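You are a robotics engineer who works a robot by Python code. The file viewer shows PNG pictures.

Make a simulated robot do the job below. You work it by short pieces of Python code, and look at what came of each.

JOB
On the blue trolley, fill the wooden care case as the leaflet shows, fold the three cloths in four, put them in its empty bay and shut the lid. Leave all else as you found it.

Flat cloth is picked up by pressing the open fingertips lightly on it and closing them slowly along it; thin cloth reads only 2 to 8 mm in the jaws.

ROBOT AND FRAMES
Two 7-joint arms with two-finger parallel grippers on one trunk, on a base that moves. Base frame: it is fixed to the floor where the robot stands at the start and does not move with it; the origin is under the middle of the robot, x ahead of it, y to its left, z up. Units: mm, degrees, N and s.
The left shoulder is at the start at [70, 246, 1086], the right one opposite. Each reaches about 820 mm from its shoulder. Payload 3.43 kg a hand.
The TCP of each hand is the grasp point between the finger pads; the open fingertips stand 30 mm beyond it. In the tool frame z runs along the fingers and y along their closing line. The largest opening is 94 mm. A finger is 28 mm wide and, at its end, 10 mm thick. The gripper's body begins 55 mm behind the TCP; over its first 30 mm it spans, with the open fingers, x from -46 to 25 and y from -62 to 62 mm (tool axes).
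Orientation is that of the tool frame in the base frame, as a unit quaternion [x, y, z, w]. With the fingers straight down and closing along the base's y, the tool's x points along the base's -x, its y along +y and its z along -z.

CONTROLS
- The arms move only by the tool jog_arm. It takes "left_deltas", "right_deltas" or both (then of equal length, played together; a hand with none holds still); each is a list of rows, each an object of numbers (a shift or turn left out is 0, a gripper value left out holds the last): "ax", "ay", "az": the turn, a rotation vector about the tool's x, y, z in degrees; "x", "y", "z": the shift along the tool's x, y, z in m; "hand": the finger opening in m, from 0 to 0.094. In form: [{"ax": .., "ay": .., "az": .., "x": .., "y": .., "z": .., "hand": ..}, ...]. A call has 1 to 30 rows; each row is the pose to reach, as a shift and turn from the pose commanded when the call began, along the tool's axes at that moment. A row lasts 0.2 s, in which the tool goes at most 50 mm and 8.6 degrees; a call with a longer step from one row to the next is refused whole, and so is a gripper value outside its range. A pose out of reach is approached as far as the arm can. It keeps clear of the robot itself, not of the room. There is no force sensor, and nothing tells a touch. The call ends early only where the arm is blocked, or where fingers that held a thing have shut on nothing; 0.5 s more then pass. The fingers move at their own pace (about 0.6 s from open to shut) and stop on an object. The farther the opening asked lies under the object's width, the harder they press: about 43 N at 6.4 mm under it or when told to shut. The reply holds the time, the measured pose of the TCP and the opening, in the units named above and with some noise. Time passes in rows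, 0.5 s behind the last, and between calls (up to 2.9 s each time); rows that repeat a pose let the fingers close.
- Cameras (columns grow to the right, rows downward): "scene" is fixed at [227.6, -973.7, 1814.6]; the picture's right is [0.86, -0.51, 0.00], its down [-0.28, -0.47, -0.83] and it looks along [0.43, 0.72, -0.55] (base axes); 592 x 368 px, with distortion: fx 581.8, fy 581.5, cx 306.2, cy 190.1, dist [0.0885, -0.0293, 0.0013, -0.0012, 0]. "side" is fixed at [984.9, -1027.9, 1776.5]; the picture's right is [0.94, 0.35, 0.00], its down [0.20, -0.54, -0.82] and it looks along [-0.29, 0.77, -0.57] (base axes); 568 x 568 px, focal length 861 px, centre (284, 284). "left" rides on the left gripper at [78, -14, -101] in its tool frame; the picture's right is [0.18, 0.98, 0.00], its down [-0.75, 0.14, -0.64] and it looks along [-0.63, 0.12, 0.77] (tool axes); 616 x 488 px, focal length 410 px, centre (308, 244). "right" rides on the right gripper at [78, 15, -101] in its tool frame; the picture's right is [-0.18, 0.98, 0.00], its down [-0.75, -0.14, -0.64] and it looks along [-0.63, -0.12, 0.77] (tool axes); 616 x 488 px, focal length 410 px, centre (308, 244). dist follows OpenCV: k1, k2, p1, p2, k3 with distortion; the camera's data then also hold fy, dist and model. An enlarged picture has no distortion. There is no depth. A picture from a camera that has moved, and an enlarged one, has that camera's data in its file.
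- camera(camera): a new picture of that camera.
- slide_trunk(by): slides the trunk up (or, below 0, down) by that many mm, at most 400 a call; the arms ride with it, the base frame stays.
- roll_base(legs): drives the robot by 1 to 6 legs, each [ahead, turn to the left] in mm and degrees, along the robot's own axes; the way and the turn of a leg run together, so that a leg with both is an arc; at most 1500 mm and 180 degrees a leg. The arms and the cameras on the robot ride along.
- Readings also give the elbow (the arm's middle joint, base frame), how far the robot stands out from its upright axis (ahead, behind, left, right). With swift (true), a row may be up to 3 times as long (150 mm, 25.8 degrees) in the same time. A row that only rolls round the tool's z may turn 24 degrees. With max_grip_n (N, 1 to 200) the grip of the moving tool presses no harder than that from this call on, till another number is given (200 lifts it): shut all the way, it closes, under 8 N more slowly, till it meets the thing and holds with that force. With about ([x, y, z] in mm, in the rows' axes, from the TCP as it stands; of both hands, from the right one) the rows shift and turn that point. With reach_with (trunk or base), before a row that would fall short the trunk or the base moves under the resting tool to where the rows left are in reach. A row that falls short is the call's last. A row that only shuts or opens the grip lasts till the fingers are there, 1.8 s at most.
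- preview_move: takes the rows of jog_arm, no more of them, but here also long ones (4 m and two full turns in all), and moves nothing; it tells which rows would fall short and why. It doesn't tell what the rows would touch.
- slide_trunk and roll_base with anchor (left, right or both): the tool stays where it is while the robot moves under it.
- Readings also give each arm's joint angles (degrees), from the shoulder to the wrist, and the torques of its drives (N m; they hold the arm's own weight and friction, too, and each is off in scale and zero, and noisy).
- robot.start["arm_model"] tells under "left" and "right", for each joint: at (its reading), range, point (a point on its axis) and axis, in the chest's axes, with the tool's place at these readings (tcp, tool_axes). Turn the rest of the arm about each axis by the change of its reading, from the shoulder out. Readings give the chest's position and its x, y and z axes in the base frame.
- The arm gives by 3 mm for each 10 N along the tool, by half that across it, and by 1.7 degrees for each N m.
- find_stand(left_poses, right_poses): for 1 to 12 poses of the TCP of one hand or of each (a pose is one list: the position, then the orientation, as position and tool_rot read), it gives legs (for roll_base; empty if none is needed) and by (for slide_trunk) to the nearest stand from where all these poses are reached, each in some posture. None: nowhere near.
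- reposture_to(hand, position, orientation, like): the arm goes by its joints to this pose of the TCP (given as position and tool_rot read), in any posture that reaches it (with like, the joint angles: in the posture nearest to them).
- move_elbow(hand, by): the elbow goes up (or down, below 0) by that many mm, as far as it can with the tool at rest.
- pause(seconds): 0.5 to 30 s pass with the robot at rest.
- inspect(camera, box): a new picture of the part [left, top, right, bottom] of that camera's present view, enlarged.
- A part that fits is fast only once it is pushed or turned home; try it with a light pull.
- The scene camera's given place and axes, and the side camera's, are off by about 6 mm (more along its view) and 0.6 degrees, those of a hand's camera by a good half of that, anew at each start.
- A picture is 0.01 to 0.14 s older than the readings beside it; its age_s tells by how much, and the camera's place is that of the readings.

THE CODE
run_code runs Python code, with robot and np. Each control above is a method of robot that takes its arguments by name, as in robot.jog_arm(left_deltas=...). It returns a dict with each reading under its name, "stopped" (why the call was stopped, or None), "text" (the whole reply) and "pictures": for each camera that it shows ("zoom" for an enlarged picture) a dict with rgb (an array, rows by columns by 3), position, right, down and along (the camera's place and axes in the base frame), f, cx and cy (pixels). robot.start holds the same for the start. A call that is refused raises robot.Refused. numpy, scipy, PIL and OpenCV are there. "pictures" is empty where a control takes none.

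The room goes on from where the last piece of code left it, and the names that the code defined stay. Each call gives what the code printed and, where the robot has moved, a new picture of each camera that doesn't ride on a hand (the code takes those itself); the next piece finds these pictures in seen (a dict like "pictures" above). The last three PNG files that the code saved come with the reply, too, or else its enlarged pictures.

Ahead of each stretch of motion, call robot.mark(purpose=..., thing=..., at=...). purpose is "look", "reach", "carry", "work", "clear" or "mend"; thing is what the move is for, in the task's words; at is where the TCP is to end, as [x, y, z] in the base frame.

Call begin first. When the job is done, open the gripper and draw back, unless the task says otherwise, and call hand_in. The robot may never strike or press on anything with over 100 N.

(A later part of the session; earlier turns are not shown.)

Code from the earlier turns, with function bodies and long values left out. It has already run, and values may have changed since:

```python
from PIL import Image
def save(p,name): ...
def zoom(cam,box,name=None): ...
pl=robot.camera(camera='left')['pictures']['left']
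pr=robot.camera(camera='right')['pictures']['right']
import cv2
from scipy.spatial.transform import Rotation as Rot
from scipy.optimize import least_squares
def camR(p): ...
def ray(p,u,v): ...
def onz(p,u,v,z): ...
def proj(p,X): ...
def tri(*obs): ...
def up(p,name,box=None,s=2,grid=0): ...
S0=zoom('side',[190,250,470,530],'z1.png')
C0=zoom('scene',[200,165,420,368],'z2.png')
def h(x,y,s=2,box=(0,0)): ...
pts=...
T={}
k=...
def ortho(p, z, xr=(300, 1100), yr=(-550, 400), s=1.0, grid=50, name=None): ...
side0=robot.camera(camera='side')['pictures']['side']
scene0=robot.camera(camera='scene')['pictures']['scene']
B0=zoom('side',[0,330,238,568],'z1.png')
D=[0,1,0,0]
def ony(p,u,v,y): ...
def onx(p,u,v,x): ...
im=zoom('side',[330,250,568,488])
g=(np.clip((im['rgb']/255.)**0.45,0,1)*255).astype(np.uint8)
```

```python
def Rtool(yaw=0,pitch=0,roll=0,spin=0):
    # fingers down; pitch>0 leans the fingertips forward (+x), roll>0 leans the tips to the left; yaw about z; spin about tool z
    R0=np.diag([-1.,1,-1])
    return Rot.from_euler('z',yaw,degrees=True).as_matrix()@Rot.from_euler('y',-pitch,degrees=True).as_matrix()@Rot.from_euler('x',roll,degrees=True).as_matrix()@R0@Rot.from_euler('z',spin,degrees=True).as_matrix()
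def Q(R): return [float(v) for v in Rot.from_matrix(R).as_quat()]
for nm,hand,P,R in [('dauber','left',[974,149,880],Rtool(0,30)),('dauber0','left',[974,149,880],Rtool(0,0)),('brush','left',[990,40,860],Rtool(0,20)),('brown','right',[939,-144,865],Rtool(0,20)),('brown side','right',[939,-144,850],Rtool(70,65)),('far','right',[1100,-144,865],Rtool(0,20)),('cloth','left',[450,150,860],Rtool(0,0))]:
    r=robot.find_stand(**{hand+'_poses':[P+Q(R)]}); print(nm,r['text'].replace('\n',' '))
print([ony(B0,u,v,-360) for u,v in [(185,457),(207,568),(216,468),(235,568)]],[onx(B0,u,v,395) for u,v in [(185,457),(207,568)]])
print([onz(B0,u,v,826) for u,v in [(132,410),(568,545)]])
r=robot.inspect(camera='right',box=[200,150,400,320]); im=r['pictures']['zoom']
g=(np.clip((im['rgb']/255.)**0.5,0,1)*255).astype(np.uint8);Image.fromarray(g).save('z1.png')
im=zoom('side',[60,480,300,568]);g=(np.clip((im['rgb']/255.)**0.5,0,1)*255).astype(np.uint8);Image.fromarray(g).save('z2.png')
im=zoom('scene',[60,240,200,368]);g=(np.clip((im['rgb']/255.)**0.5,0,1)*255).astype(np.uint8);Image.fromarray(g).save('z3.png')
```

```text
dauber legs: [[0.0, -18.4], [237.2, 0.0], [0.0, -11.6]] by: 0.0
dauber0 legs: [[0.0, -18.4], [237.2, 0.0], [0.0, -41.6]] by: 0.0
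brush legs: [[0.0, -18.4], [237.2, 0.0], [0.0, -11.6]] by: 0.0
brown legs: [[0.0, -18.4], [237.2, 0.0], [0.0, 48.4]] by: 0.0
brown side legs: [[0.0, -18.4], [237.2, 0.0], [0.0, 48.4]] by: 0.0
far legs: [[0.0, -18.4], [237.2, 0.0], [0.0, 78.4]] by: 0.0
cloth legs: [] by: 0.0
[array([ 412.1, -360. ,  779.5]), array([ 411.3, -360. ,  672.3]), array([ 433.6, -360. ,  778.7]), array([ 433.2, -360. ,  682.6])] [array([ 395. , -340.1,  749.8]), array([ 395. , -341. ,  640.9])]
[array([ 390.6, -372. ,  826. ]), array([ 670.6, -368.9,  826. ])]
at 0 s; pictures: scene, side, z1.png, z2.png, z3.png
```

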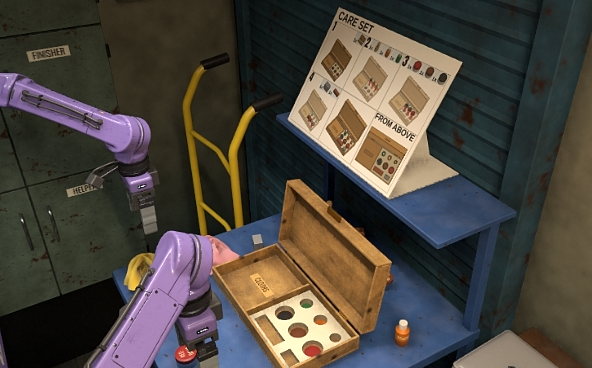

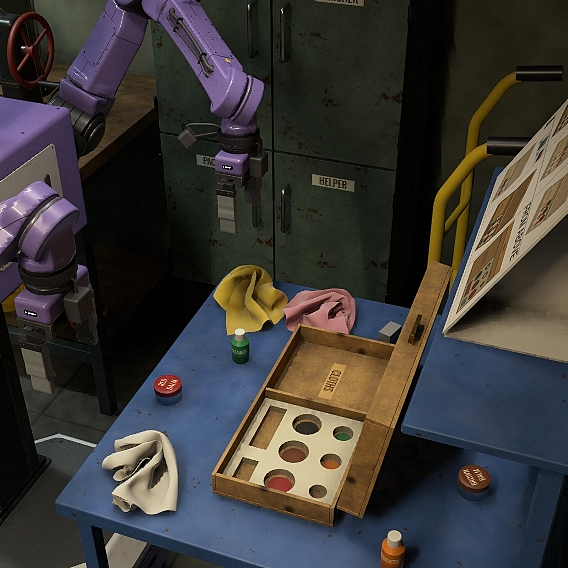

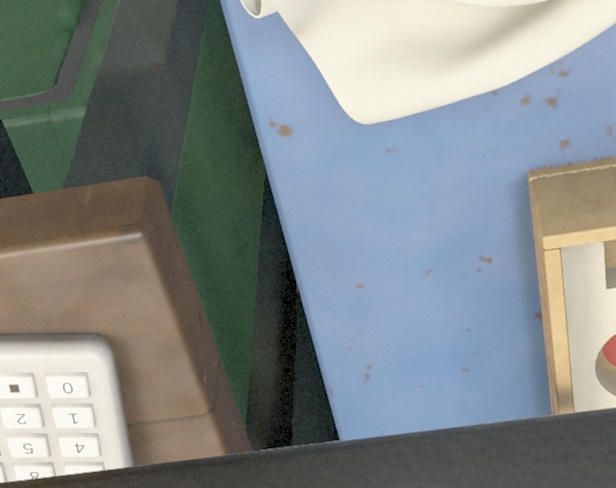

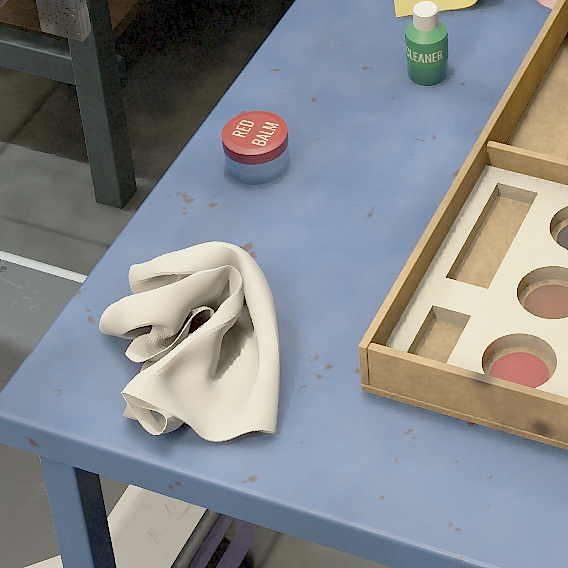

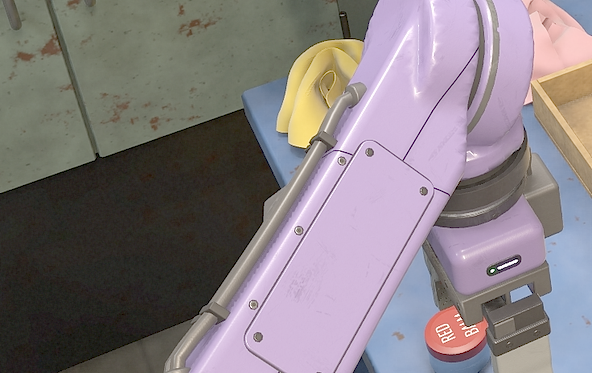

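```python
def zat(cam,X,half,name=None):
    p={'side':side0,'scene':scene0}[cam]; u,v=proj(p,X)[0]
    W,H=(568,568) if cam=='side' else (592,368)
    hw=half; hh=half*H/W
    u=min(max(u,hw),W-hw); v=min(max(v,hh),H-hh)
    z=zoom(cam,[int(round(u-hw)),int(round(v-hh)),int(round(u+hw)),int(round(v+hh))],name); z['cam']=cam; return z
def mosaic(ps,name,s=1,cols=None):
    ims=[np.asarray(p['rgb'] if isinstance(p,dict) else p).astype(np.uint8) for p in ps]
    H=max(i.shape[0] for i in ims)
    im=np.concatenate([np.pad(i,((0,H-i.shape[0]),(0,0),(0,0))) for i in ims],1)
    if s!=1: im=cv2.resize(im,None,fx=s,fy=s,interpolation=cv2.INTER_CUBIC)
    Image.fromarray(im).save(name)
def mark(p,Xs,col=(255,0,255),r=4):
    im=np.asarray(p['rgb'] if isinstance(p,dict) else p).astype(np.uint8).copy()
    for u,v in proj(p,Xs):
        cv2.line(im,(int(round(u))-r,int(round(v))),(int(round(u))+r,int(round(v))),col,1);cv2.line(im,(int(round(u)),int(round(v))-r),(int(round(u)),int(round(v))+r),col,1)
    return im
st=robot.start
def pose(r,hand): return np.array(r[hand+'_position'],float),Rot.from_quat(r[hand+'_tool_rot']).as_matrix()
tips=np.array([[a,b,30] for a in(-14,14) for b in (-57,-47,47,57)],float)
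PL,RL=pose(st,'left');PR,RR=pose(st,'right')
F1=zat('side',PL-[0,0,10],48);F2=zat('side',PR-[0,0,10],48);F3=zat('scene',PL-[0,0,10],50)
mosaic([mark(F1,PL+tips@RL.T),mark(F2,PR+tips@RR.T)],'z1.png')
mosaic([mark(F3,PL+tips@RL.T)],'z2.png',2)
mosaic([mark(pl,PL+tips@RL.T),mark(pr,PR+tips@RR.T)],'z3.png')
```

```text
at 0 s; pictures: z1.png, z2.png, z3.png
```

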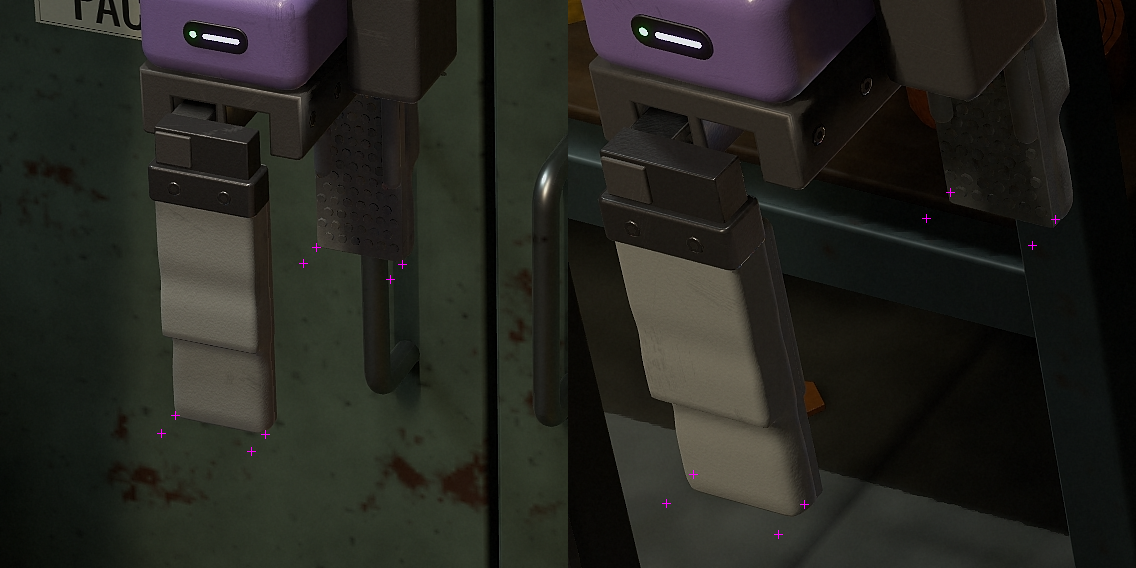

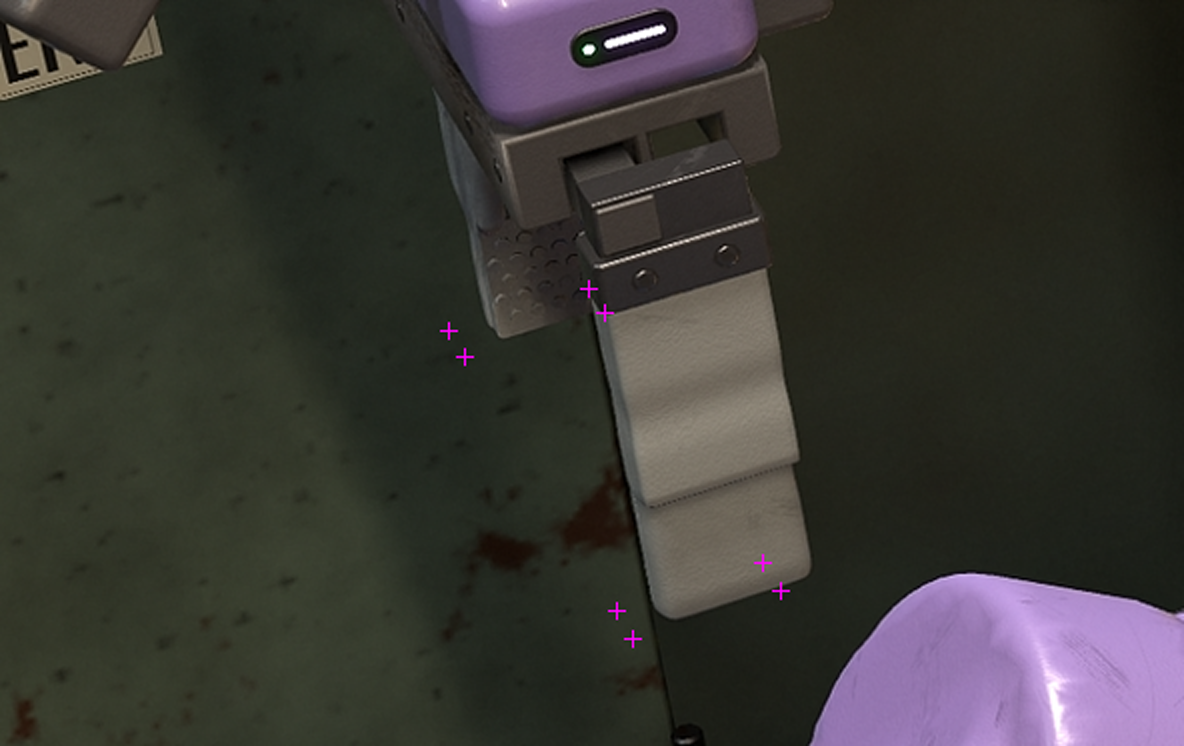

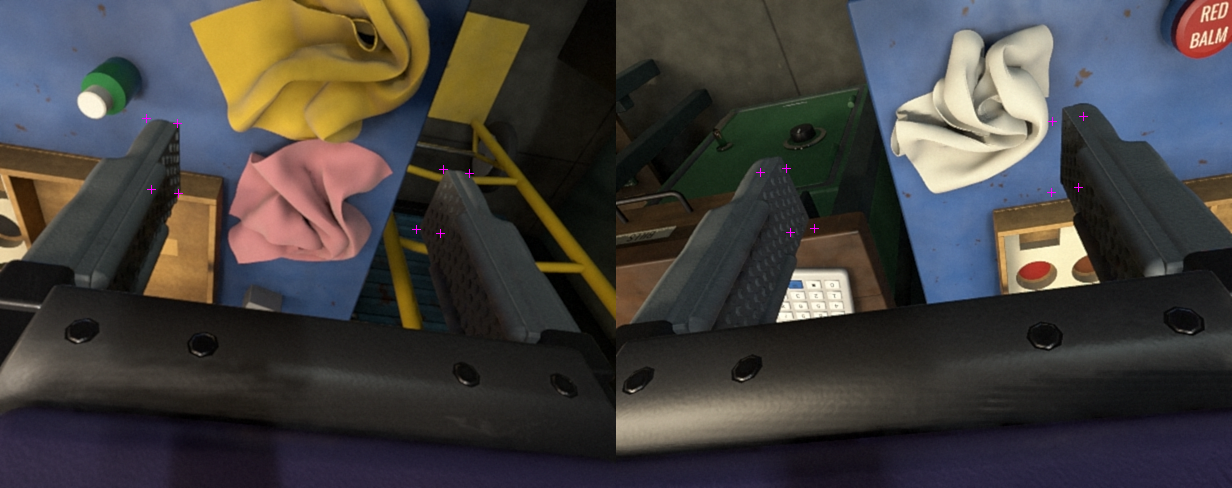

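```python
from scipy import ndimage as ndi
pl['cam']='left';pr['cam']='right';side0['cam']='side';scene0['cam']='scene';S0['cam']='side';C0['cam']='scene';B0['cam']='side'
def hz(cam,box):
    z=zoom(cam,box); z['cam']=cam; return z
def spots(p,zt=826,s=2,minA=6):
    # rust spots found in the rectified view; returns pixel and table coordinates
    xr=(385,1040);yr=(-368,248)
    im=ortho(p,zt,xr,yr,s,grid=0).astype(float)
    L=im.sum(2)+20
    b=(im[...,2]-im[...,0])/L
    b=ndi.gaussian_filter(b,1.2)
    bg=cv2.medianBlur(np.clip(b*400+100,0,255).astype(np.uint8),41).astype(float); bg=(bg-100)/400
    d=(bg-b)/np.maximum(bg,.05)
    m=(d>.3)&(bg>.10)
    lab,n=ndi.label(m); out=[]
    Lb=cv2.medianBlur(np.clip(L/3,0,255).astype(np.uint8),41).astype(float)*3
    for i,sl in enumerate(ndi.find_objects(lab)):
        mm=lab[sl]==i+1; A=mm.sum()
        if A<minA or A>400 or max(mm.shape)>32: continue
        r0,r1,c0,c1=sl[0].start-8,sl[0].stop+8,sl[1].start-8,sl[1].stop+8
        if r0<0 or c0<0 or r1>=m.shape[0] or c1>=m.shape[1]: continue
        if (d[r0:r1,c0:c1]>.3).sum()>1.6*A+6 or (L[r0:r1,c0:c1]<35).any(): continue
        if (L[sl][mm]/Lb[sl][mm]).mean()>1.1: continue
        w=np.clip(d[sl]-.25,0,1)*mm; rr,cc=np.indices(mm.shape)
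        r=(w*rr).sum()/w.sum()+sl[0].start;c=(w*cc).sum()/w.sum()+sl[1].start
        X=np.array([xr[1]-r/s,yr[1]-c/s,zt]); out.append((proj(p,X)[0],X,A/s/s))
    return out
views=[]
for X in [(450,-280,826),(470,-100,826),(470,80,826),(650,-330,826),(800,-330,826),(930,-230,826),(700,200,826)]:
    views.append(zat('side',X,75))
for X in [(500,-100,826),(800,-330,826),(930,-230,826),(760,200,826),(420,200,826)]:
    views.append(zat('scene',X,55))
views+= [hz('left',[0,0,250,198]),hz('left',[200,150,420,324]),hz('right',[220,0,470,198]),hz('right',[400,0,616,171]),hz('right',[250,150,450,308])]
allsp=[]
vis=ortho(side0,826,(380,1050),(-380,260),1.6,grid=0)
col={'side':(255,255,0),'scene':(255,0,255),'left':(0,255,0),'right':(255,0,0)}
for i,v in enumerate(views):
    sp=spots(v); allsp.append(sp); print(v['cam'],len(sp),end='; ')
    for uv,X,A in sp: cv2.circle(vis,(int((260-X[1])*1.6),int((1050-X[0])*1.6)),int(2+A**.5),col[v['cam']],1)
Image.fromarray(vis).save('z1.png')
FL1=hz('left',[120,100,240,215]);FL2=hz('left',[390,145,510,260]);FR1=hz('right',[110,135,230,250]);FR2=hz('right',[400,85,520,200])
mosaic([FL1,FL2],'z2.png');mosaic([FR1,FR2],'z3.png')
```

```text
side 9; side 15; side 10; side 12; side 4; side 11; side 2; scene 8; scene 10; scene 8; scene 5; scene 0; left 8; left 6; right 5; right 4; right 11;
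at 0 s; pictures: z1.png, z2.png, z3.png
```

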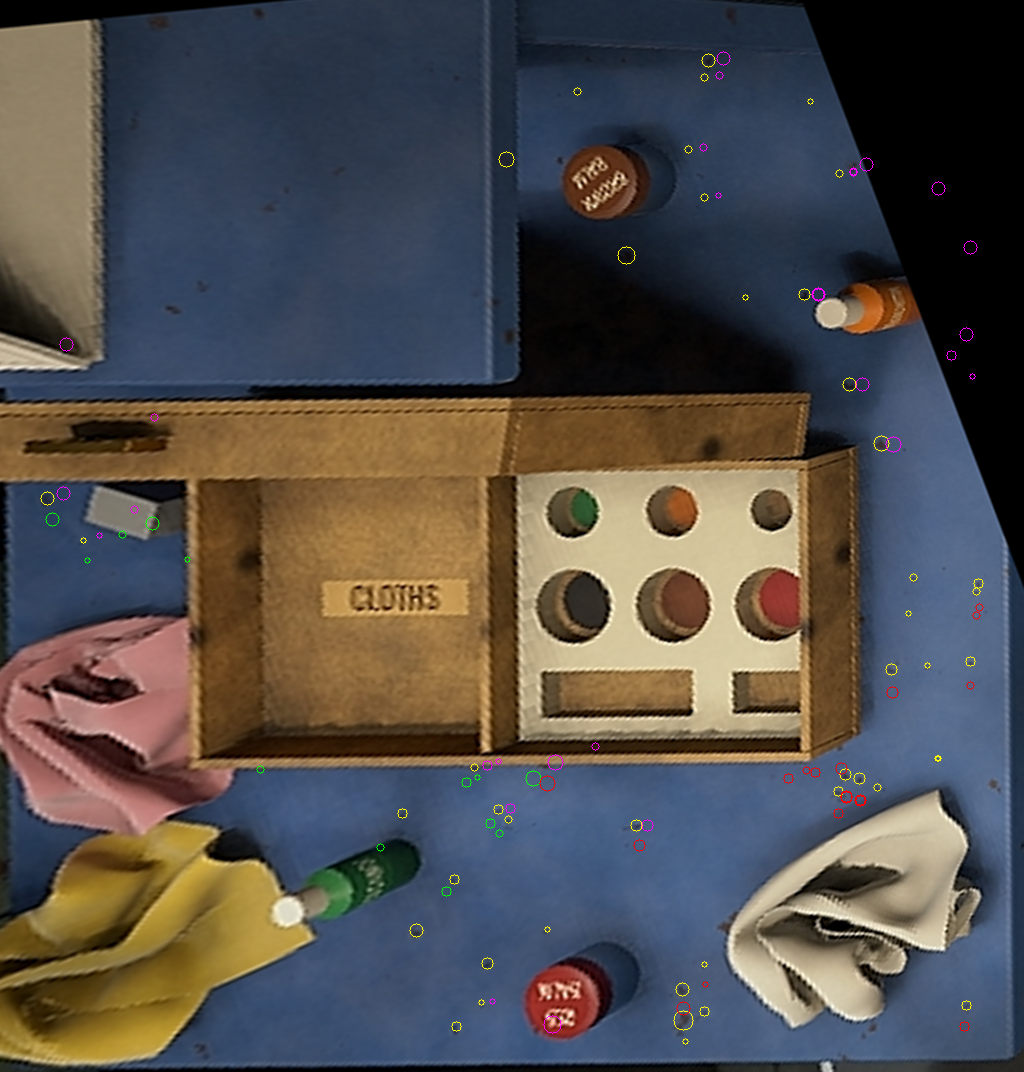

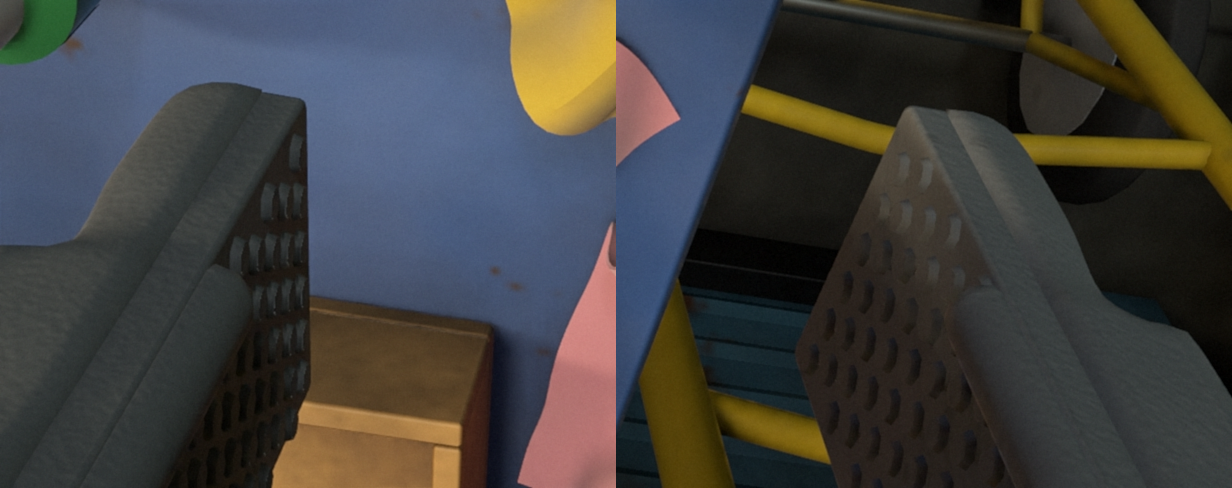

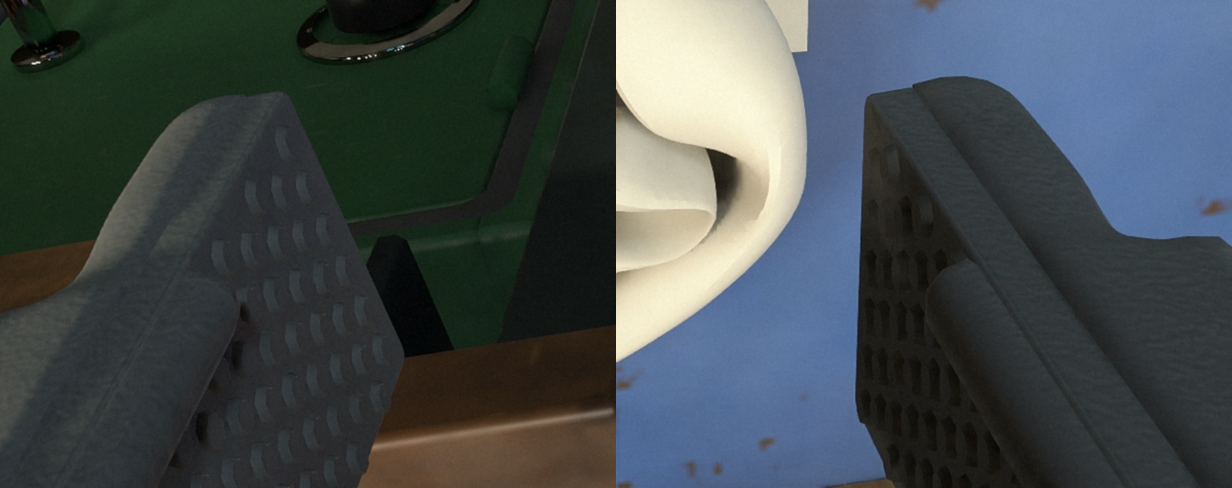

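```python
CAMS=['side','scene','left','right']
CAL={c:np.zeros(6) for c in CAMS}
def corr(p,cal=None):
    c=(cal or CAL)[p['cam']]; R=camR(p); R2=R@Rot.from_rotvec(np.radians(c[3:])).as_matrix()
    q=dict(p); q['position']=np.array(p['position'],float)+R@c[:3]; q['right'],q['down'],q['along']=R2.T; q['raw']=p; return q
OBS=[]  # (picture, uv, key, sigma_mm)
LM={}   # key -> initial
KNOWN=[] # (picture, uv, P,R, tool point, sigma)
off={'side':(0,0),'scene':(1,-9),'left':(-10,2),'right':(-14,0)}
ref=[]
for v,sp in zip(views,allsp):
    for uv,X,A in sp:
        if X[0]>800 and X[1]>-100: continue
        Y=X[:2]-off[v['cam']]
        d=[np.linalg.norm(Y-r) for r in ref]
        thr=1.5 if v['cam']=='side' else 5
        if d and min(d)<thr: k=int(np.argmin(d))
        elif v['cam']=='side': ref.append(Y);k=len(ref)-1;LM[('t',k)]=np.r_[Y,826]
        else: continue
        OBS.append((v,uv,('t',k),.5))
for k,(a,b) in pts.items():
    if k.startswith(('lid','shelf','leaflet','divider')): sg=1.5
    else: sg=.7
    LM[('p',k)]=T[k].copy(); OBS.append((S0,np.array(h(*a)),('p',k),sg));OBS.append((C0,np.array(h(*b)),('p',k),sg))
for F,c in ((F1,'side'),(F2,'side'),(F3,'scene')): F['cam']=c
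KNOWN+=[(F1,(221,425),PL,RL,(0,-56,30),1.),(F1,(364,254),PL,RL,(0,47,30),1.),(F2,(180,503),PR,RR,(0,-56,30),1.),(F2,(438,216),PR,RR,(0,47,30),1.),(F3,h(735,599),PL,RL,(0,-56,30),1.),(F3,h(498,338),PL,RL,(14,47,30),1.)]
KNOWN+=[(FL1,(305,98),PL,RL,(13.6,-47,29.6),.4),(FL1,(311,385),PL,RL,(-13.6,-47,29.6),.4),(FL2,(291,106),PL,RL,(13.6,47,29.6),.4),(FL2,(179,351),PL,RL,(-13.6,47,29.6),.4),
 (FR1,(287,92),PR,RR,(13.6,-47,29.6),.4),(FR1,(406,356),PR,RR,(-13.6,-47,29.6),.4),(FR2,(249,95),PR,RR,(13.6,47,29.6),.4),(FR2,(239,402),PR,RR,(-13.6,47,29.6),.4)]
ZT=826.
def BA(verbose=True):
    global CAL,ZT
    keys=[k for k in LM if len({(o[0]['cam'],tuple(np.round(o[0]['position']/5))) for o in OBS if o[2]==k})>=2]
    idx={};x0=[np.concatenate([CAL[c] for c in CAMS]),[ZT]];n=25
    for k in keys:
        m=2 if k[0]=='t' else 3; idx[k]=(n,m);x0.append(LM[k][:m]);n+=m
    x0=np.concatenate(x0); ob=[o for o in OBS if o[2] in idx]
    def prep(p,uv):
        o,d=ray(p,*uv); R=camR(p); return o,R,R.T@d
    pre=[prep(o[0],o[1]) for o in ob]+[prep(o[0],o[1]) for o in KNOWN]
    O=np.array([a[0] for a in pre]);RR_=np.array([a[1] for a in pre]);Dc=np.array([a[2] for a in pre])
    ci=np.array([CAMS.index(o[0]['cam']) for o in ob+KNOWN]);sg=np.array([o[3] for o in ob]+[o[5] for o in KNOWN])
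    XK=np.array([o[2]+o[3]@np.array(o[4],float) for o in KNOWN])
    I=np.array([[idx[o[2]][0],idx[o[2]][0]+1,24 if idx[o[2]][1]==2 else idx[o[2]][0]+2] for o in ob])
    sig=np.array([4,4,7,.4,.4,.4]*2+[2.5,2.5,2.5,.25,.25,.25]*2)
    def res(x,raw=False):
        c=x[:24].reshape(4,6);Rc=Rot.from_rotvec(np.radians(c[:,3:])).as_matrix()
        X=np.concatenate([x[I],XK]); V=np.einsum('nij,ni->nj',RR_,X-O)-c[ci,:3]; V=np.einsum('nij,ni->nj',Rc[ci],V)
        e=V[:,:2]-Dc[:,:2]/Dc[:,2:]*V[:,2:]
        if raw: return e
        e=e/sg[:,None]; nn=np.linalg.norm(e,axis=1,keepdims=True)+1e-9
        e=e*np.sqrt(4*np.log1p(nn**2/4))/nn
        return np.r_[e.ravel(),x[:24]/sig]
    s=least_squares(res,x0);x=s.x
    for i,c in enumerate(CAMS): CAL[c]=x[6*i:6*i+6]
    ZT=x[24]
    for k,(a,m) in idx.items(): LM[k]=np.r_[x[a:a+2],ZT] if m==2 else x[a:a+3]
    e=res(x,True)
    if verbose:
        for i,c in enumerate(CAMS): print(c,CAL[c].round(2).tolist(),'n',(ci==i).sum(),'med',np.median(np.linalg.norm(e[ci==i],axis=1)).round(2))
        print('ZT',ZT,'known res',np.linalg.norm(e[len(ob):],axis=1))
    return s
s=BA()
for k in LM:
    if k[0]=='p': print(k[1],LM[k])
```

```text
side [-3.02, -0.75, -1.7, -0.22, -0.03, 0.11] n 68 med 0.09
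scene [0.65, 1.65, 3.46, -0.05, -0.33, -0.05] n 48 med 0.14
left [-0.22, 0.61, -0.11, 0.02, -0.26, -0.14] n 8 med 0.12
right [-0.89, 2.94, 6.61, -0.08, 0.11, -0.14] n 18 med 0.08
ZT 819.2388434969366 known res [0.3 1.7 0.7 1.8 1.1 0.3 0.2 0.2 0.3 0.2 0.2 0.4 0.3 0.4]
case FL top [585.6  89.3 860.5]
case BR top [ 768.9 -276.6  860.1]
case BR bot [ 769.3 -276.5  819.4]
black [ 674.3 -117.8  837.4]
brown [ 674.7 -178.3  837.6]
red [ 675.  -239.2  836.4]
green [ 732.  -116.6  836.8]
orange [ 732.8 -178.   837.6]
tan [ 733.2 -238.4  837.3]
slot1 a [606.5 -99.8 838.8]
slot1 b [634.4 -99.1 838.5]
slot1 c [ 634.7 -188.3  835.4]
slot1 d [ 606.5 -189.   836. ]
slot2 a [ 608.7 -215.4  837.5]
slot2 b [ 633.1 -215.1  837.2]
lid L top in [ 800.4   93.4 1039. ]
lid L top out [ 836.9   93.  1033.5]
lid R top in [ 802.3 -274.3 1035.8]
lid R top out [ 839.7 -276.1 1034.3]
lid R bot in [ 773.4 -277.   861. ]
lid R bot out [ 808.8 -278.   856.3]
shelf corner [ 865.8 -368.9 1131.5]
leaflet corner [ 874.  -209.8 1139.8]
gray top a [731.6 168.  847.3]
gray top b [751.6 159.3 849. ]
gray top c [740.  124.  848.7]
gray top d [719.1 129.7 848.6]
divider front [592.9 -83.5 856. ]
cloths label a [665.5  47.8 826.8]
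cloths label c [686.7 -38.9 824.7]
at 0 s; pictures: none, as the robot has not moved
```

```python
def circ(c,r,n=24): a=np.linspace(0,2*np.pi,n,endpoint=False); return np.stack([c[0]+r*np.cos(a),c[1]+r*np.sin(a),np.full(n,c[2])],1)
def dots(p,Xs,s=1,col=(255,0,255),im=None):
    if im is None:
        im=np.asarray(p['rgb']).astype(np.uint8).copy()
        if s!=1: im=cv2.resize(im,None,fx=s,fy=s,interpolation=cv2.INTER_CUBIC)
    for u,v in proj(p,Xs):
        if abs(u)<1e4 and abs(v)<1e4: cv2.circle(im,(int(round(((u+.5)*s-.5)*4)),int(round(((v+.5)*s-.5)*4))),4,col,-1,cv2.LINE_AA,2)
    return im
G1=zat('side',(510,15,850),40); G2=hz('left',[55,40,165,130])
mosaic([G1,G2],'z1.png')
Hs=zat('side',(690,-180,837),75);Hc=zat('scene',(690,-180,837),62)
mosaic([Hs],'z2.png',2);mosaic([Hc],'z3.png',2)
```

```text
at 0 s; pictures: z1.png, z2.png, z3.png
```

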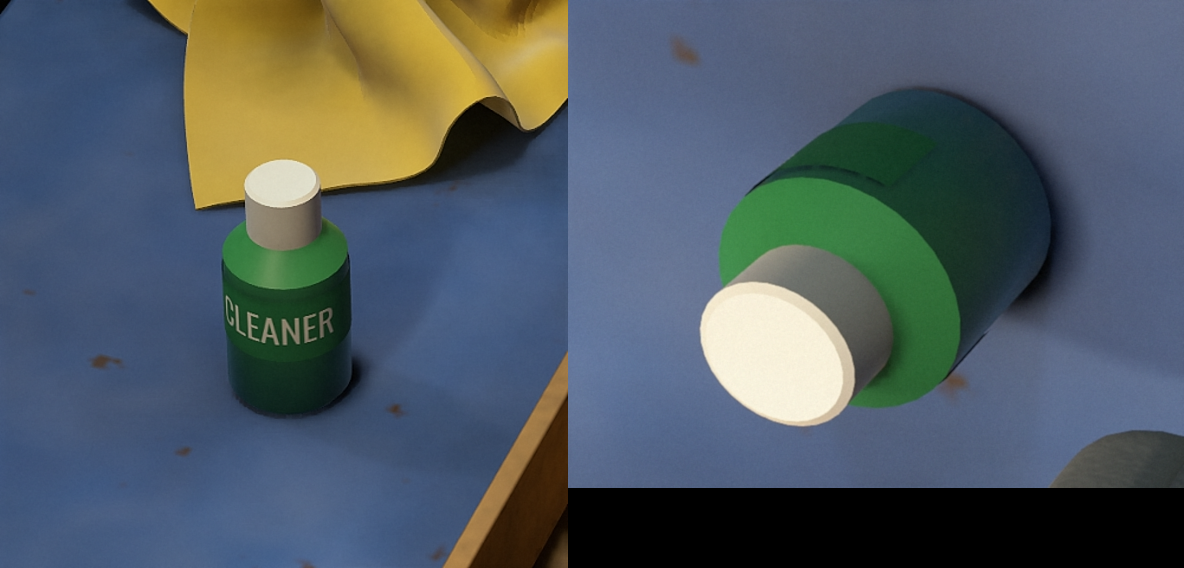

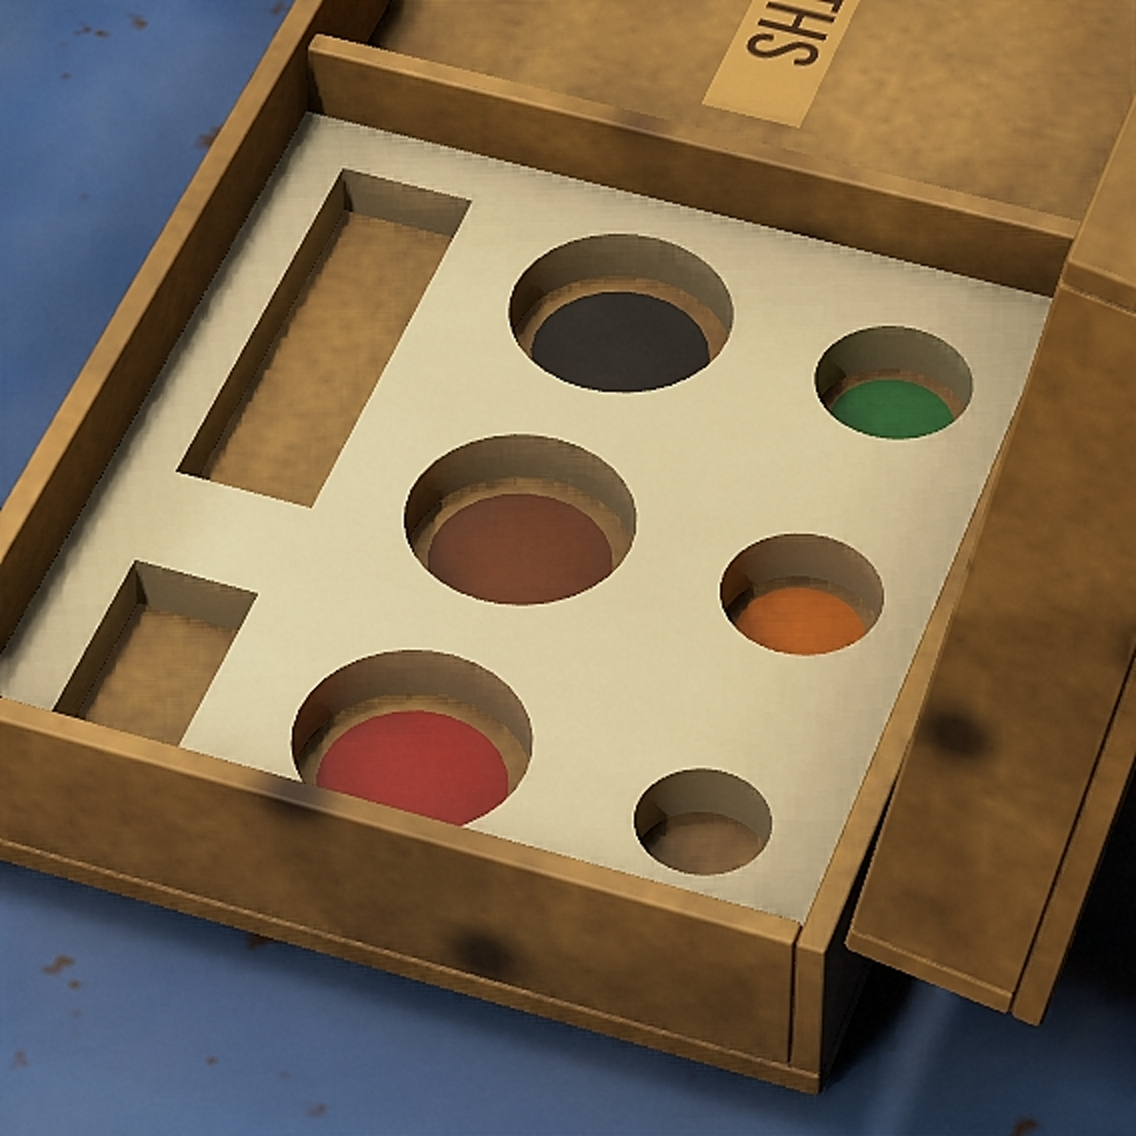

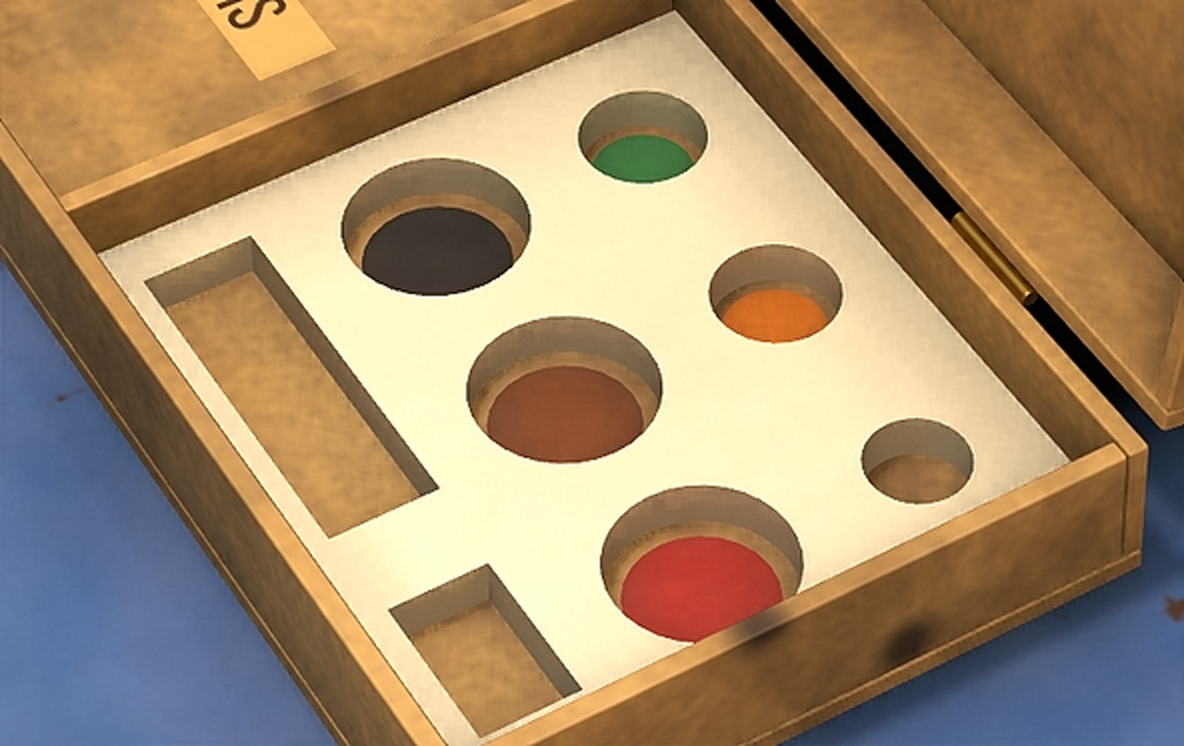

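```python
OBS=[o for o in OBS if not(o[2][0]=='p' and o[2][1] in('black','brown','red','green','orange','tan') or o[2][0]=='p' and o[2][1].startswith('slot'))]
P2={'black':((621.5,313),(436.5,227)),'brown':((520.5,519),(565,390)),'red':((412,742),(701.5,565)),'green':((893.5,382),(643,137)),'orange':((802,594),(776,293.5)),'tan':((703,821.5),(917.5,461)),
'slot1 a':((343,169),(145,282)),'slot1 b':((472,201),(251,236)),'slot1 c':((312,507),(439,489)),'slot1 d':((175,471),(329,537)),'slot2 a':((135,560),(388,609)),'slot2 b':((258,594),(488,564)),'foam FL':((307,112),(100,252))}
for k,(a,b) in P2.items():
    LM.setdefault(('p',k),tri((Hs,*h(*a)),(Hc,*h(*b)))[0]); OBS+= [(Hs,h(*a),('p',k),.4),(Hc,h(*b),('p',k),.4)]
LM[('p','gcap')]=np.array([505,15,885.]);OBS+=[(G1,(283,183),('p','gcap'),.4),(G2,(775-568,355),('p','gcap'),.4)]
BA()
for k in list(P2)+['gcap']: print(k,LM[('p',k)])
q=corr(Hs)
for k,(a,b,v) in {'black':(509,734,313),'green':(814,973,382),'orange':(720,884,594),'tan':(634,772,821)}.items():
    print(k,np.linalg.norm(onz(q,*h(a,v),837.3)-onz(q,*h(b,v),837.3)))
print('slot2 c',onz(corr(Hc),*h(582,689),837.3),'d',onz(corr(Hc),*h(479,736),837.3))
print('floor',tri((corr(Hs),*h(702,104)),(corr(Hc),*h(262,80))),tri((corr(Hs),*h(799,127)),(corr(Hc),*h(335,48))))
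q=corr(G1);g=LM[('p','gcap')];dist=(g-q['position'])@q['along'];print('cap d',76*dist/q['f'],'body d',127*(dist+15)/q['f'])
for v in (183,222,255,375):
    o,d=ray(q,286,v);t=(g[:2]-o[:2])@d[:2]/(d[:2]@d[:2]);print(v,o+t*d)
# ---- arm model
AM=robot.start['arm_model']
def fk(hand,qd):
    m=AM[hand];R=np.eye(3);t=np.zeros(3);pts=[]
    for a,p,dq in zip(m['axis'],m['point'],np.array(qd)-m['at']):
        a=np.array(a)/np.linalg.norm(a);p=np.array(p);pts.append(R@p+t)
        Ri=Rot.from_rotvec(a*np.radians(dq)).as_matrix(); t=R@(p-Ri@p)+t;R=R@Ri
    return R@np.array(m['tcp'])+t,R@np.array(m['tool_axes']).T,np.array(pts)
def ik(hand,P,R,chest,head=0,q0=None,w=.02,elbow=None):
    Rz=Rot.from_euler('z',head,degrees=True).as_matrix();Pc=Rz.T@(np.array(P)-chest);Rc=Rz.T@R
    rg=np.array(AM[hand]['range']);q0=np.array(AM[hand]['at'] if q0 is None else q0,float)
    def f(q):
        p,r,pts=fk(hand,q);e=[p-Pc,np.degrees(Rot.from_matrix(r@Rc.T).as_rotvec())*4,w*(q-q0)]
        if elbow is not None: e.append(.02*(Rz@pts[3]+chest-elbow))
        return np.concatenate(e)
    s=least_squares(f,np.clip(q0,rg[:,0]+1.1,rg[:,1]-1.1),bounds=(rg[:,0]+1,rg[:,1]-1))
    p,r,pts=fk(hand,s.x);return s.x,np.linalg.norm(s.fun[:6]),pts@Rz.T+chest
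print(ik('left',[732,-117,880],Rtool(0,30),np.array([0,0,1086.])))
print(ik('left',[732,-117,880],Rtool(-25,35),np.array([0,0,1086.])))
print(ik('right',[732,-117,880],Rtool(10,30),np.array([0,0,1086.])))
```

```text
side [-2.98, -0.69, -1.61, -0.22, -0.03, 0.11] n 70 med 0.09
scene [0.68, 1.77, 3.53, -0.05, -0.33, -0.05] n 49 med 0.1
left [-0.19, 0.62, -0.1, 0.02, -0.26, -0.15] n 9 med 0.1
right [-0.88, 2.93, 6.61, -0.08, 0.11, -0.14] n 18 med 0.08
ZT 819.2684368874529 known res [0.3 1.7 0.7 1.8 1.1 0.3 0.2 0.2 0.3 0.2 0.3 0.4 0.3 0.4]
black [ 674.2 -117.6  836.8]
brown [ 674.7 -178.7  836.9]
red [ 675.1 -239.5  836.5]
green [ 732.1 -117.2  837.1]
orange [ 732.7 -178.2  837.1]
tan [ 733.2 -239.   837.1]
slot1 a [605.8 -98.5 837.3]
slot1 b [634.4 -97.9 837.2]
slot1 c [ 635.1 -190.   836.8]
slot1 d [ 606.4 -190.9  837.8]
slot2 a [ 608.2 -215.5  837.4]
slot2 b [ 633.8 -215.1  837. ]
foam FL [596.6 -94.8 848. ]
gcap [509.2   8.9 879.3]
black 45.82955561047398
green 31.988235658037237
orange 31.816314656289705
tan 25.78661042164242
slot2 c [ 634.2 -256.7  837.3] d [ 608.5 -256.4  837.3]
floor (array([665.9, -41.7, 826.2]), [0.1, 0.1]) (array([687.3, -40.3, 825.4]), [0.0, 0.0])
cap d 18.015552876080342 body d 30.41666488242889
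183 [509.9   9.2 879.2]
222 [509.6   9.  867.4]
255 [509.3   8.9 857.4]
375 [508.2   8.4 820.1]
(array([ 85.1, -22. ,  89.2,  18.7, -95.6, -68.5,  65.6]), np.float64(40.483073874314634), array([[  69.8,  177.2, 1086.1],
       [  69.7,  246.4, 1086.1],
       [ 150. ,  213.9, 1079.1],
       [ 326.2,  110.5, 1063.6],
       [ 426.3,   63.2, 1054.8],
       [ 598.1,  -85.1, 1039. ],
       [ 629.1,  -88.7,  993.7]]))
(array([ 85.2, -22. ,  84. ,  13.5, -80.3, -56.1,  28.9]), np.float64(18.54218888413357), array([[  69.8,  177.2, 1086.1],
       [  69.7,  246.4, 1086.1],
       [ 150. ,  213.9, 1079.4],
       [ 326.1,  110.6, 1061.6],
       [ 430.1,   72.5, 1053.3],
       [ 614.2,  -59.3, 1032.2],
       [ 644.4,  -73.7,  988.6]]))
(array([101.7,  13.9,  57.1,  55.1, -64.2, -54.1,  46.4]), np.float64(0.020629672811760306), array([[  69.8, -176.9, 1086.1],
       [  69.8, -246.1, 1086.1],
       [ 152.5, -266.9, 1103.2],
       [ 354.2, -291.3, 1128.5],
       [ 457.3, -254.1, 1110.6],
       [ 638.4, -133.4, 1044.6],
       [ 665.6, -128.7,  997. ]]))
at 0 s; pictures: none, as the robot has not moved
```

```python
from scipy.spatial.transform import Slerp
last=robot.start
CMD={hd:pose(last,hd) for hd in('left','right')}
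GRIP={'left':94.,'right':94.}
def meas(hd): return pose(last,hd)
def path(start,g0,wps,v=190,w=38,blend=35,acc=500,vend=None):
    # wps: dicts P,R,g(optional),v(optional speed up to this point), b(optional blend radius)
    Ps=[np.array(start[0],float)];Rs=[start[1]];gs=[g0];vs=[v];bs=[0]
    for wp in wps:
        Ps.append(np.array(wp.get('P',Ps[-1]),float));Rs.append(wp.get('R',Rs[-1]));gs.append(wp.get('g',gs[-1]));vs.append(wp.get('v',v));bs.append(wp.get('b',blend))
    Ps=np.array(Ps);n=len(Ps)
    L=[max(np.linalg.norm(Ps[i+1]-Ps[i]),np.degrees(Rot.from_matrix(Rs[i].T@Rs[i+1]).magnitude())*1.5,.5) for i in range(n-1)]
    S=np.r_[0,np.cumsum(L)];s=np.linspace(0,S[-1],max(int(S[-1]*2),20))
    X=np.stack([np.interp(s,S,Ps[:,k]) for k in range(3)],1)
    for i in range(1,n-1):
        b=min(bs[i],L[i-1]/2,L[i]/2)
        if b<=0: continue
        m=abs(s-S[i])<b;t=((s[m]-S[i]+b)/(2*b))[:,None]
        A=Ps[i]+(Ps[i-1]-Ps[i])*b/L[i-1];B=Ps[i]+(Ps[i+1]-Ps[i])*b/L[i]
        X[m]=(1-t)**2*A+2*t*(1-t)*Ps[i]+t*t*B
    sl=Slerp(S,Rot.from_matrix(np.array(Rs)));Rr=sl(s)
    dx=np.linalg.norm(np.diff(X,axis=0),axis=1);da=np.degrees((Rr[:-1].inv()*Rr[1:]).magnitude());ds=np.diff(s)
    seg=np.clip(np.searchsorted(S,s[1:]-1e-9),1,n-1);vm=np.array(vs)[seg]
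    lim=ds/np.maximum(np.maximum(dx/vm,da/w),1e-6);lim=np.minimum(lim,400)
    u=np.r_[0,np.minimum(lim[:-1],lim[1:]),0]
    for i in range(1,len(u)): u[i]=min(u[i],np.sqrt(u[i-1]**2+2*acc*ds[i-1]))
    for i in range(len(u)-2,-1,-1): u[i]=min(u[i],np.sqrt(u[i+1]**2+2*acc*ds[i]))
    t=np.r_[0,np.cumsum(2*ds/(u[:-1]+u[1:]))]
    def sample(N):
        tt=np.linspace(0,t[-1],N+1)[1:];ss=np.clip(np.interp(tt,t,s),0,S[-1])
        return [(np.array([np.interp(a,s,X[:,k]) for k in range(3)]),sl(a).as_matrix(),float(np.interp(a,S,gs))) for a in ss]
    return max(1,int(np.ceil(t[-1]/.2))),sample
def torows(fr,seq):
    P0,R0=fr;rows=[]
    for P,R,g in seq:
        d=R0.T@(P-P0)/1000;a=np.degrees(Rot.from_matrix(R0.T@R).as_rotvec())
        rows.append(dict(x=float(d[0]),y=float(d[1]),z=float(d[2]),ax=float(a[0]),ay=float(a[1]),az=float(a[2]),hand=float(np.clip(g,0,94))/1000))
    return rows
def report(r,hands=('left','right')):
    for hd in hands:
        P,R=pose(r,hd);e=np.degrees(Rot.from_matrix(R@CMD[hd][1].T).as_rotvec())
        print(hd,'at',P,'err',P-CMD[hd][0],'rot err',e,'w',r[hd+'_width'],'elbow',r[hd+'_elbow'],'q',r[hd+'_joint angles'])
    print('t',r['time'],'chest',r['chest position'],'stopped',r['stopped'])
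def play(seqs,frm='meas',quiet=False,**kw):
    global last
    N=max(len(s) for s in seqs.values())
    seqs={hd:list(s)+[s[-1]]*(N-len(s)) for hd,s in seqs.items()}
    fr={hd:(meas(hd) if frm=='meas' else CMD[hd]) for hd in seqs}
    for i in range(0,N,30):
        r=robot.jog_arm(**{hd+'_deltas':torows(fr[hd],s[i:i+30]) for hd,s in seqs.items()},**kw);last=r
        for hd,s in seqs.items():
            e=s[min(i+29,N-1)];CMD[hd]=fr[hd]=(e[0],e[1]);GRIP[hd]=e[2]
        if r['stopped']: print(r['text']);break
    if not quiet: report(r,list(seqs))
    return r
def plan(left=None,right=None,frm='meas',sync=True,**kw):
    pp={hd:path(meas(hd) if frm=='meas' else CMD[hd],GRIP[hd],w_,**kw) for hd,w_ in(('left',left),('right',right)) if w_}
    N=max(a[0] for a in pp.values())
    return {hd:a[1](N if sync else a[0]) for hd,a in pp.items()}
def go(left=None,right=None,frm='meas',sync=True,jog={},**kw):
    return play(plan(left,right,frm,sync,**kw),frm,**jog)
def preview(left=None,right=None,**kw):
    seqs=plan(left,right,**kw);N=len(list(seqs.values())[0]);st_=max(1,int(np.ceil(N/30)))
    r=robot.preview_move(**{hd+'_deltas':torows(meas(hd),s[::-1][::st_][::-1]) for hd,s in seqs.items()});print(N,'rows:',r['text'])
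def grip(n=None,frm='cmd',rows=1,**g):
    kw={} if n is None else {'max_grip_n':n}
    return play({hd:[(*CMD[hd],val)]*rows for hd,val in g.items()},frm,**kw)
def W(P=None,R=None,**k):
    if P is not None:k['P']=np.array(P,float)
    if R is not None:k['R']=R
    return k
def tcp(tip,R): return np.array(tip,float)-30*R[:,2]
def mk(purpose,thing,at): robot.mark(purpose=purpose,thing=thing,at=[float(round(a,1)) for a in at])
def cam(c):
    p=robot.camera(camera=c)['pictures'][c];p['cam']=c;return p
Rg=Rtool(12,30)
Pg=tcp([509.2,8.9,868.5],Rg);Ph=tcp([732.1,-117.2,868.5+6],Rg)
preview(right=[W(Pg+[-10,-30,90],Rg),W(Pg),W(Pg+[0,0,70]),W(Ph+[0,0,65]),W(Ph)])
```

```text
23 rows: every row is in reach
at 0 s; pictures: scene, side
```

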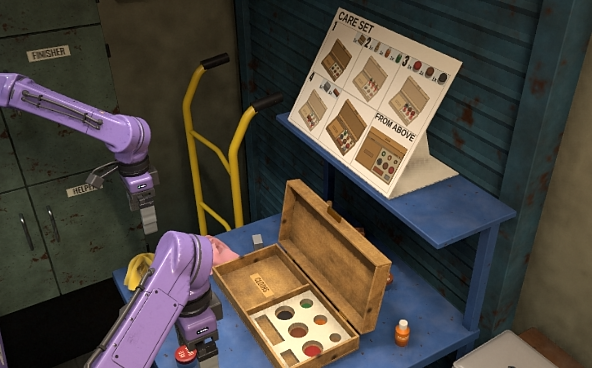

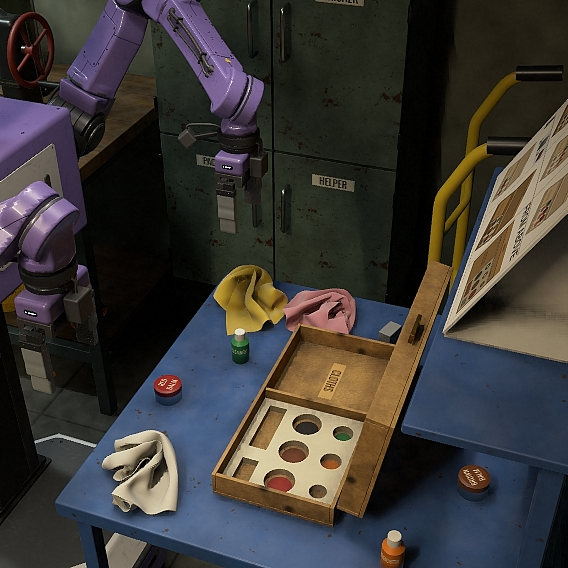

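```python
mk('reach','green cleaner bottle',Pg)
go(right=[W(Pg+[-35,-45,75],Rg,g=45,b=50),W(Pg-28*Rg[:,2],g=40)])
def addspots(v,thr=2.5,sg=.5):
    q=corr(v);n=0;ks=[k for k in LM if k[0]=='t'];A=np.array([LM[k][:2] for k in ks])
    for uv,X,a in spots(q,ZT):
        d=np.linalg.norm(A-X[:2],axis=1);i=np.argmin(d)
        if d[i]<thr: OBS.append((v,uv,ks[i],sg));n+=1
        elif d[i]>7:
            k=('t',1000+len(LM));LM[k]=X.copy();OBS.append((v,uv,k,sg))
    return n
R1=cam('right');q=corr(R1)
g=LM[('p','gcap')]
im=dots(q,np.r_[circ(g,9),circ([*g[:2],857.4],15),circ([*g[:2],819.3],15),circ(LM[('p','green')],16),circ(LM[('p','black')],23)],2)
Image.fromarray(im).save('z1.png')
P,R=meas('right')
F1=zat('side',P,48);F3=zat('scene',P,50)
def ftips(P,R,w): return P+np.array([[a,b,29.6] for a in(-13.6,13.6) for b in (-w/2-9,-w/2,w/2,w/2+9)])@R.T
mosaic([dots(corr(F1),ftips(P,R,last['right_width'])),dots(corr(F3),ftips(P,R,last['right_width']))],'z2.png')
```

```text
right at [481.    2.6 918.7] err [ 0.2 -0.3 -0. ] rot err [ 0.2  0.1 -0.3] w 40.0 elbow [321.0, -319.0, 1214.0] q [119.8, 19.7, 62.5, 113.9, -83.2, -69.4, 106.1]
t 3.0 chest [0.2, -0.1, 1085.9] stopped None
at 3 s; pictures: scene, side, z1.png, z2.png
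```

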